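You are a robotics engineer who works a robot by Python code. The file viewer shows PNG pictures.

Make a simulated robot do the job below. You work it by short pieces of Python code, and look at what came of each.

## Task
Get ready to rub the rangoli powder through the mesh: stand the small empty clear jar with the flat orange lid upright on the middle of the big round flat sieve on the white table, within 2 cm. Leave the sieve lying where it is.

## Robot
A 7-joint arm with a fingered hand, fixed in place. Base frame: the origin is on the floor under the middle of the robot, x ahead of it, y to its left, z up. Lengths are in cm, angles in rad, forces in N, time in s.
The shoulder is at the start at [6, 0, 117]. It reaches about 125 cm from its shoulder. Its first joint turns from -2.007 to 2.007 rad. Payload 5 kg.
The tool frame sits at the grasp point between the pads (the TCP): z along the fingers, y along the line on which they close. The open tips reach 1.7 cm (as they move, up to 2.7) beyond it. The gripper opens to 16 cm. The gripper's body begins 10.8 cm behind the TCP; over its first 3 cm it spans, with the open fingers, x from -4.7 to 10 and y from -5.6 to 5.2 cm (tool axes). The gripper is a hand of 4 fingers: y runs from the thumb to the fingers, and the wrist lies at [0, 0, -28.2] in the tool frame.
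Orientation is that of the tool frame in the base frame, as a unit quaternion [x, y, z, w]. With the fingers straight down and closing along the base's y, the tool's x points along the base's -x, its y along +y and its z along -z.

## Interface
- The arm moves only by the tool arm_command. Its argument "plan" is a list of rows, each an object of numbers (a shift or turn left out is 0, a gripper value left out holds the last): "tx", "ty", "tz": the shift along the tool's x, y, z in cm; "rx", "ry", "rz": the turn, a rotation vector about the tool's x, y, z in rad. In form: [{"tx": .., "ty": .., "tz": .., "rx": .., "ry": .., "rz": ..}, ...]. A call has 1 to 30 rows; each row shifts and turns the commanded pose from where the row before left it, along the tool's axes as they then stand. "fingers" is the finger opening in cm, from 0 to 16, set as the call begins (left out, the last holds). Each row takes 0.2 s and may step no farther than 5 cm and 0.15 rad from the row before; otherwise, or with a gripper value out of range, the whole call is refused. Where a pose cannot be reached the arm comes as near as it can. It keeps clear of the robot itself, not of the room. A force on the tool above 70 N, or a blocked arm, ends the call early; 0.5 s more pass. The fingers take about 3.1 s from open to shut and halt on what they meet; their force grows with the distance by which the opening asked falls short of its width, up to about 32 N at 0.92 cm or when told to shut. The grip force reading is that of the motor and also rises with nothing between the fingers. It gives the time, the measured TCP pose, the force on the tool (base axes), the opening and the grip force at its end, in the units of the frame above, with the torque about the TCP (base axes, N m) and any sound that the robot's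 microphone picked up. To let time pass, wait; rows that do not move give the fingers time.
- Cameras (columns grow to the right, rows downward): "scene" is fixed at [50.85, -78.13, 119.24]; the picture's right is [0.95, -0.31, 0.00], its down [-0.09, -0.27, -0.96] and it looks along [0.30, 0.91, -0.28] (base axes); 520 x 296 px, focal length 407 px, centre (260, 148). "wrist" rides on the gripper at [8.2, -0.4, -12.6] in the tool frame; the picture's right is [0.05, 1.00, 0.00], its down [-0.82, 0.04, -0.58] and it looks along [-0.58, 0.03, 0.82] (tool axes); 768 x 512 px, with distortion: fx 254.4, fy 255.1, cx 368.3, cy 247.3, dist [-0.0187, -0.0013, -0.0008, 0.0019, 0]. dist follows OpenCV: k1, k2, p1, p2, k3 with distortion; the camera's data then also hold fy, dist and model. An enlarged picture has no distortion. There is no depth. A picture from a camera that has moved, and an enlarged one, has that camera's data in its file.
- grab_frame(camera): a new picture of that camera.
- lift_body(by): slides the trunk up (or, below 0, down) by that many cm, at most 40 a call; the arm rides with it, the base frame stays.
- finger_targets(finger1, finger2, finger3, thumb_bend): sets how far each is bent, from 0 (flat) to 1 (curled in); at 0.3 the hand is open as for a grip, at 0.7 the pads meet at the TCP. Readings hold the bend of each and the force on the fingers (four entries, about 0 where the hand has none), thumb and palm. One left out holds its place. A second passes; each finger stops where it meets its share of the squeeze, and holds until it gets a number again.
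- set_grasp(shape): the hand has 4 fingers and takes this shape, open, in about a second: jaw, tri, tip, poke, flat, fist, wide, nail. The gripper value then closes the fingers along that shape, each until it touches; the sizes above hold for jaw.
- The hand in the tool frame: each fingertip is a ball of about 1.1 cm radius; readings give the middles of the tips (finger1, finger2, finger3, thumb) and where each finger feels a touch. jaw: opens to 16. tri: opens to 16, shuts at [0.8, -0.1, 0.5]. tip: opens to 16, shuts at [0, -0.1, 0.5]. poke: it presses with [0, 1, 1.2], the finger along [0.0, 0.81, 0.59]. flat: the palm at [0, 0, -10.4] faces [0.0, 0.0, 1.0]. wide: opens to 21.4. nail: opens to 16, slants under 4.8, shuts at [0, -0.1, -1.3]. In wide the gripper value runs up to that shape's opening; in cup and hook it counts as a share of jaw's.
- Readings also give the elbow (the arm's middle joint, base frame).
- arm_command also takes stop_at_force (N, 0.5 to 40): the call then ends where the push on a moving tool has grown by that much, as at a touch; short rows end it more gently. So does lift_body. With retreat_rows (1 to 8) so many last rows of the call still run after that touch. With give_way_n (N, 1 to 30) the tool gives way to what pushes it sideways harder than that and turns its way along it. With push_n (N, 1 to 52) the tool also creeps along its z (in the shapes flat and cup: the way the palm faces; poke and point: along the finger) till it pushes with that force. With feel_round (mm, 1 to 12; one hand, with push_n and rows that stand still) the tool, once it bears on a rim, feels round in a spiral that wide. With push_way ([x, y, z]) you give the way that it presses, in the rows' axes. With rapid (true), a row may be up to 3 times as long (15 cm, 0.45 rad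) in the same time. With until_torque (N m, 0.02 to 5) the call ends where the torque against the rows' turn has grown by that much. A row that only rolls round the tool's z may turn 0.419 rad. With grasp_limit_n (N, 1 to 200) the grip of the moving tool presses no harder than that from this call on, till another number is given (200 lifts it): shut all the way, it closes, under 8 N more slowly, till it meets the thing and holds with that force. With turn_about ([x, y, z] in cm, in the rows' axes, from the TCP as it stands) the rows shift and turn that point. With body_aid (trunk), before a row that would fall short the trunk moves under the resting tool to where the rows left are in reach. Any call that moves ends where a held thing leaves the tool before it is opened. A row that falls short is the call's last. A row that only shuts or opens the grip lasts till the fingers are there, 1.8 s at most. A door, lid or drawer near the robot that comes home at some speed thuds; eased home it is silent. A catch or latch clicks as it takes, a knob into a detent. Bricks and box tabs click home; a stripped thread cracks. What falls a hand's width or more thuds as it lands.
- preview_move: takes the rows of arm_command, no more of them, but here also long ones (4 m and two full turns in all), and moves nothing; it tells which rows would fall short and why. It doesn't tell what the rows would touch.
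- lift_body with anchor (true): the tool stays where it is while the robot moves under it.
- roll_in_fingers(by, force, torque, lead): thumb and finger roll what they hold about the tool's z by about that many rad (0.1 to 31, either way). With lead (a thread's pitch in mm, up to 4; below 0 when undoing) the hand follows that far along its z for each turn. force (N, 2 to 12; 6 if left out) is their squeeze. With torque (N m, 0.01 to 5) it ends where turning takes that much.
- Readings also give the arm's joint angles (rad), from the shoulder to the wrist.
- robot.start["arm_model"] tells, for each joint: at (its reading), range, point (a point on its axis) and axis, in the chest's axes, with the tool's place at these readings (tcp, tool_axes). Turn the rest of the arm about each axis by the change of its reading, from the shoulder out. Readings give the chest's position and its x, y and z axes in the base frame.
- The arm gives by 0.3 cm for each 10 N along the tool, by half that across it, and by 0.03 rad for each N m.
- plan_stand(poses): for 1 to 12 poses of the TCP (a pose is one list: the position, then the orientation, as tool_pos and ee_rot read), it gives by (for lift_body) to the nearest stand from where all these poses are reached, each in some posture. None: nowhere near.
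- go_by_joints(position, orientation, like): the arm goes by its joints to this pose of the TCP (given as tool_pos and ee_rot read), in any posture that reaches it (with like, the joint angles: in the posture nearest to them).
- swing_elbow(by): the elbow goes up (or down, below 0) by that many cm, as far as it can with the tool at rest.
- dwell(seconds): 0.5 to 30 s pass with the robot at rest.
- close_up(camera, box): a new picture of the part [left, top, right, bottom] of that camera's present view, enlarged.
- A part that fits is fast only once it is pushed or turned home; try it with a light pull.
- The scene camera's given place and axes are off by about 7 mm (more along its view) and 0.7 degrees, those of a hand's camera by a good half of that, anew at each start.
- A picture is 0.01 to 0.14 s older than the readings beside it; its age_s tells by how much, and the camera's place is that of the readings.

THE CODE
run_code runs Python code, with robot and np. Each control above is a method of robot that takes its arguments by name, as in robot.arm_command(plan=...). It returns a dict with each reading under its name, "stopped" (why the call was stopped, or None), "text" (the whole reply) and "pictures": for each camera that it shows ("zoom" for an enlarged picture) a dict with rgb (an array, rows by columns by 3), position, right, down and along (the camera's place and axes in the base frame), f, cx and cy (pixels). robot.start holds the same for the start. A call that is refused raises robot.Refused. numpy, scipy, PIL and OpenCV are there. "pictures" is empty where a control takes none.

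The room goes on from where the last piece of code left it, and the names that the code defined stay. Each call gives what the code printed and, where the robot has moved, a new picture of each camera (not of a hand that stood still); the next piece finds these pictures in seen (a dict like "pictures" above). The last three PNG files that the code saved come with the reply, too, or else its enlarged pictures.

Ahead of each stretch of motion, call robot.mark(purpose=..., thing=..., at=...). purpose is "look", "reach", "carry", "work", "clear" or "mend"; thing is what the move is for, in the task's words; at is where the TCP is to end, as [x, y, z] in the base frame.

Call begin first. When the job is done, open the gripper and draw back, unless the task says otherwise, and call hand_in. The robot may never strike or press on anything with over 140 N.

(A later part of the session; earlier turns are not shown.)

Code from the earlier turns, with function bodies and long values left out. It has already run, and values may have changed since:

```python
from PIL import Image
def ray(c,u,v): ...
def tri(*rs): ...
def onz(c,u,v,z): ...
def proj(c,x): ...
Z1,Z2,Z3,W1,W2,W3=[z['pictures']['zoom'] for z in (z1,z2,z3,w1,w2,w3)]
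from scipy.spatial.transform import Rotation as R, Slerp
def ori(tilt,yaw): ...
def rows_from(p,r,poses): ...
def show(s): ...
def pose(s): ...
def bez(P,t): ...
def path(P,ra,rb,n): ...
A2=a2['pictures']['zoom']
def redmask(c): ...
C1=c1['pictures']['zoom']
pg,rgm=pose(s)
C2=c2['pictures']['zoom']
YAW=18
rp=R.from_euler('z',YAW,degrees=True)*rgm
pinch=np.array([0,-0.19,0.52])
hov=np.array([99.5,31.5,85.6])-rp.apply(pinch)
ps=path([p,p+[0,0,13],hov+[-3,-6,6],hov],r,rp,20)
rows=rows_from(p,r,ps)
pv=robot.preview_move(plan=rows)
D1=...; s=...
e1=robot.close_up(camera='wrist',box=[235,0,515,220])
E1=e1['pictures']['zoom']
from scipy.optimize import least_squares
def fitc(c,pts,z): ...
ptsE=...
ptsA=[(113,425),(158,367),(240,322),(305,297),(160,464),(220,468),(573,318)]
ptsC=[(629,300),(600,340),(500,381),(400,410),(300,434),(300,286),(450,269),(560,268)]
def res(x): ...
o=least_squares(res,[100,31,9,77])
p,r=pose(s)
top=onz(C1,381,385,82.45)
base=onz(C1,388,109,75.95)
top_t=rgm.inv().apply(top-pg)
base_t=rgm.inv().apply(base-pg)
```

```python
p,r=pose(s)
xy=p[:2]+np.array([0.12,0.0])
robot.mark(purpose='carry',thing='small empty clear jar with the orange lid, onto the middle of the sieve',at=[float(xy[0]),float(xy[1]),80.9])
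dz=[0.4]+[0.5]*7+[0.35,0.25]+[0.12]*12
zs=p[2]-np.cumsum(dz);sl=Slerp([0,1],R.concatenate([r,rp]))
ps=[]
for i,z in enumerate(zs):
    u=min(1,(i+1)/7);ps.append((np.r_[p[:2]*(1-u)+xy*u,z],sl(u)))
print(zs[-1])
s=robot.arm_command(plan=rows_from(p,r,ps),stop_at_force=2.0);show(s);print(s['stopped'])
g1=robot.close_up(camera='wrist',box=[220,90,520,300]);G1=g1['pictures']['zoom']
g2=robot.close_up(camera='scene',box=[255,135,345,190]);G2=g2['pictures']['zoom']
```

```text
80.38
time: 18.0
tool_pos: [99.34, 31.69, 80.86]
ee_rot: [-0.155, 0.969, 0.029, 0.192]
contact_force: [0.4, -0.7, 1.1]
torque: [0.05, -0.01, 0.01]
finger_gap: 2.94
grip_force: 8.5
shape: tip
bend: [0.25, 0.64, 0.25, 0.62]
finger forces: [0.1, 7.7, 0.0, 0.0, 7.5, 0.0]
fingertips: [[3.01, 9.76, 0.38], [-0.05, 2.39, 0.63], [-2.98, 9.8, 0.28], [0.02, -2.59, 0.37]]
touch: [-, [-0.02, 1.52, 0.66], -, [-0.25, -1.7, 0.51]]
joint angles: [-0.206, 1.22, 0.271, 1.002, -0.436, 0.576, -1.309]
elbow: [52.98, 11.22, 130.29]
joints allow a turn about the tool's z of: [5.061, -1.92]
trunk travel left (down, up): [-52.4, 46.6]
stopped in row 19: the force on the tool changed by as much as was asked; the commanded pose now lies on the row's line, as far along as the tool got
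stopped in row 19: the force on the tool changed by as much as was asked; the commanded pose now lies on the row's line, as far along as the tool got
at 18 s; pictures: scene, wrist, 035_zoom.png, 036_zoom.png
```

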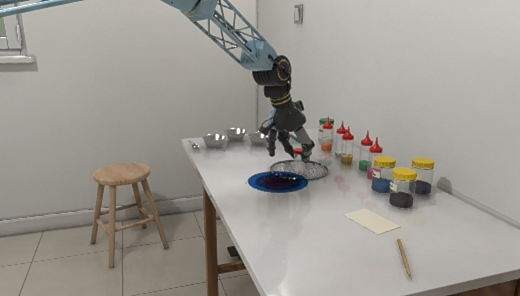

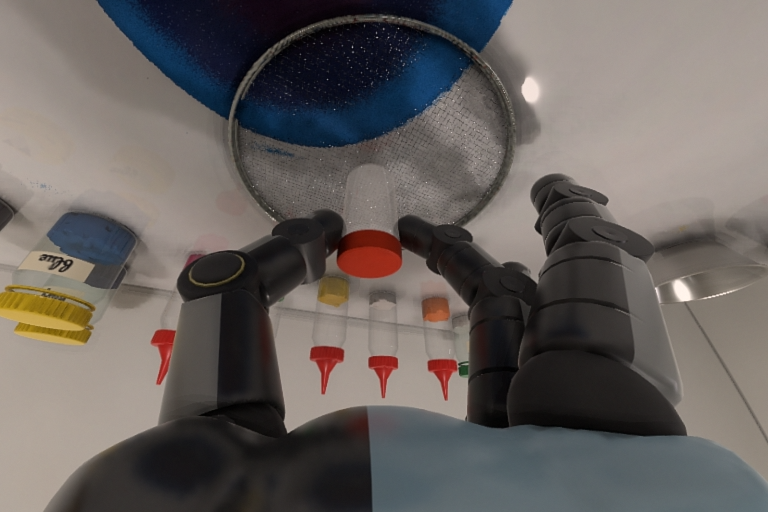

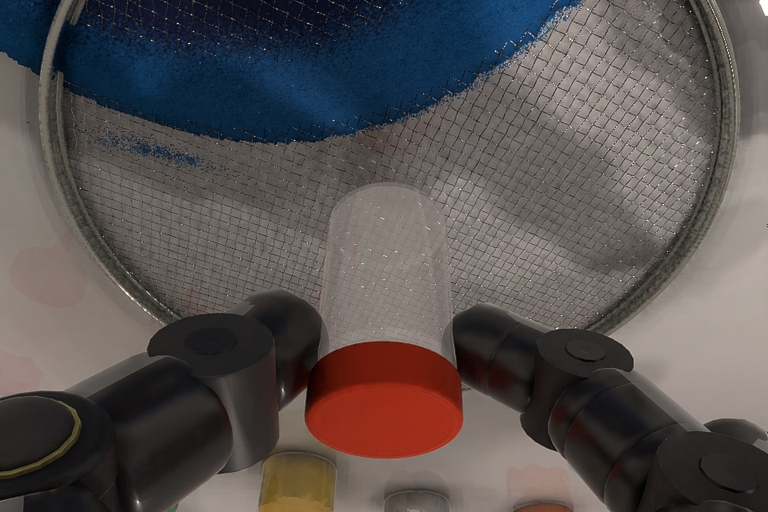

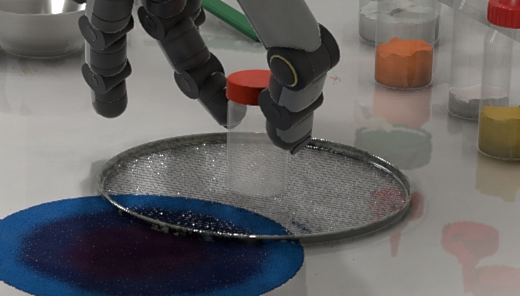

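```python
p,r=pose(s)
azp=r.apply([0,0,1])
end=p-azp*14+np.array([-5,-1.6,3])
robot.mark(purpose='clear',thing='small empty clear jar with the orange lid',at=[float(v) for v in end])
s=robot.arm_command(plan=[{}],fingers=7.5);show(s)
if s['finger_gap']>6.5:
    p,r=pose(s)
    ps=path([p,p-azp*10,end],r,r,11)
    s=robot.arm_command(plan=rows_from(p,r,ps),fingers=12);show(s)
h1=robot.close_up(camera='wrist',box=[270,70,480,230]);H1=h1['pictures']['zoom']
h2=robot.close_up(camera='scene',box=[255,135,345,190]);H2=h2['pictures']['zoom']
h3=robot.close_up(camera='scene',box=[180,105,450,260]);H3=h3['pictures']['zoom']
```

```text
time: 19.9
tool_pos: [99.35, 31.69, 80.83]
ee_rot: [-0.155, 0.969, 0.029, 0.192]
contact_force: [-0.1, -0.8, -0.5]
mean force: [-0.14, -0.14, 0.44]
torque: [0.01, 0.01, -0.03]
finger_gap: 7.38
grip_force: 0.1
shape: tip
bend: [0.02, 0.52, 0.02, 0.52]
finger forces: [0.0, 0.1, 0.0, 0.0, 0.1, 0.0]
fingertips: [[3.02, 12.43, -1.59], [0.02, 4.66, 0.63], [-3.0, 12.36, -1.47], [0.01, -5.06, 0.4]]
joint angles: [-0.206, 1.22, 0.271, 1.0, -0.436, 0.576, -1.309]
elbow: [53.13, 10.97, 130.1]
joints allow a turn about the tool's z of: [5.061, -1.92]
trunk travel left (down, up): [-52.4, 46.6]
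time: 22.5
tool_pos: [89.36, 28.42, 96.86]
ee_rot: [-0.154, 0.97, 0.029, 0.187]
contact_force: [0.7, 0.2, 0.3]
torque: [-0.02, 0.0, 0.0]
finger_gap: 11.82
grip_force: 0.1
shape: tip
bend: [0.02, 0.4, 0.02, 0.41]
finger forces: [0.0, 0.1, 0.0, 0.0, 0.0, 0.0]
fingertips: [[3.02, 12.43, -1.59], [0.08, 6.99, 0.69], [-3.0, 12.36, -1.47], [0.0, -7.34, 0.38]]
joint angles: [-0.145, 0.822, 0.293, 1.447, -0.415, 0.541, -1.258]
elbow: [44.97, 6.92, 147.72]
joints allow a turn about the tool's z of: [5.236, -2.094]
trunk travel left (down, up): [-52.4, 46.6]
at 22 s; pictures: scene, wrist, 040_zoom.png, 041_zoom.png, 042_zoom.png
```

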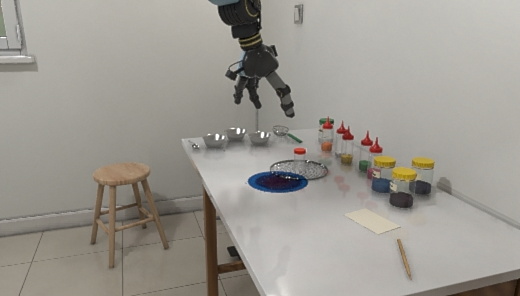

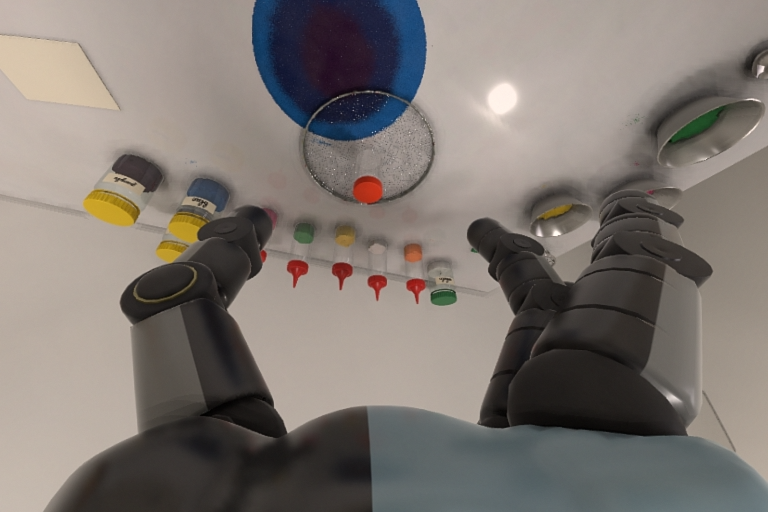

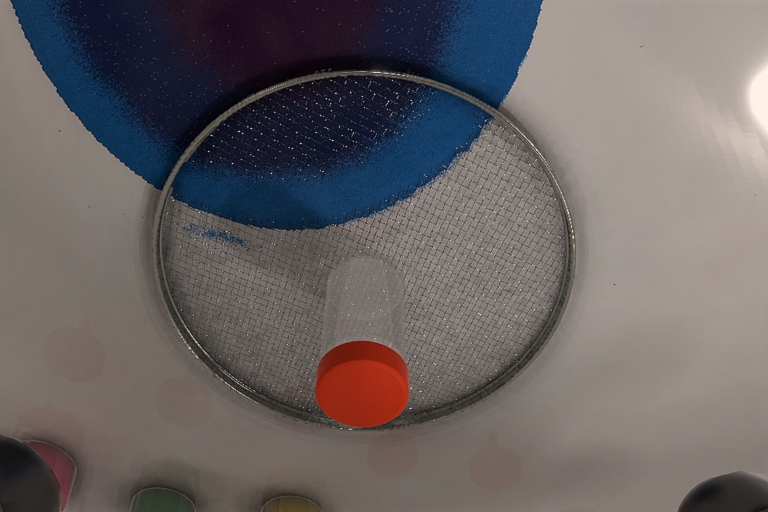

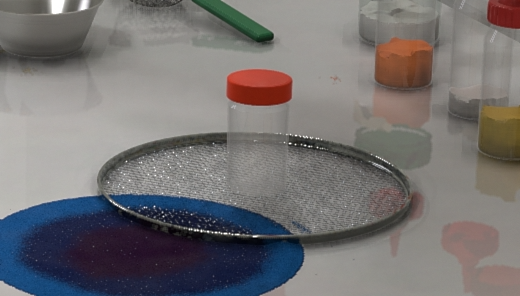

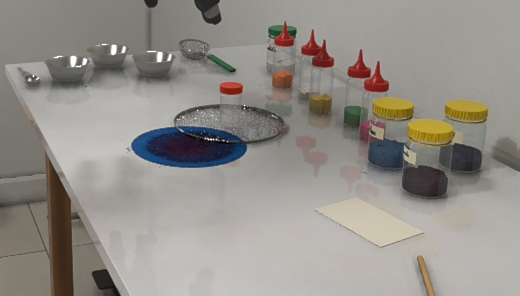

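```python
ptsH=[(153,245),(165,185),(210,125),(280,84),(365,70),(450,84),(520,125),(562,185),(577,250),(560,315),(510,378),(440,416),(290,416),(220,377),(170,315)]
c,e=fitc(H1,ptsH,76.6);print('rim',c,e)
b=onz(H1,365,289,76.1);t=onz(H1,362,394,82.6);print('jar base',b.round(2),'top',t.round(2),'offset',np.linalg.norm(b[:2]-c[:2]).round(2),np.linalg.norm(t[:2]-c[:2]).round(2))
print('rim ends before',onz(Z1,167,107,76.6).round(1),onz(Z1,439,119,76.6).round(1),'after',onz(H2,97,180,76.6).round(1),onz(H2,418,194,76.6).round(1))
```

```text
rim [99.1  31.87  8.85] 0.08
jar base [99.58 32.09 76.1 ] top [99.45 32.04 82.6 ] offset 0.53 0.38
rim ends before [91.9 36.6 76.6] [108.7  28.4  76.6] after [91.9 36.6 76.6] [108.7  28.5  76.6]
at 22 s; pictures: none, as the robot has not moved
```

Request:
hand_in()

```text
Handed in.
```

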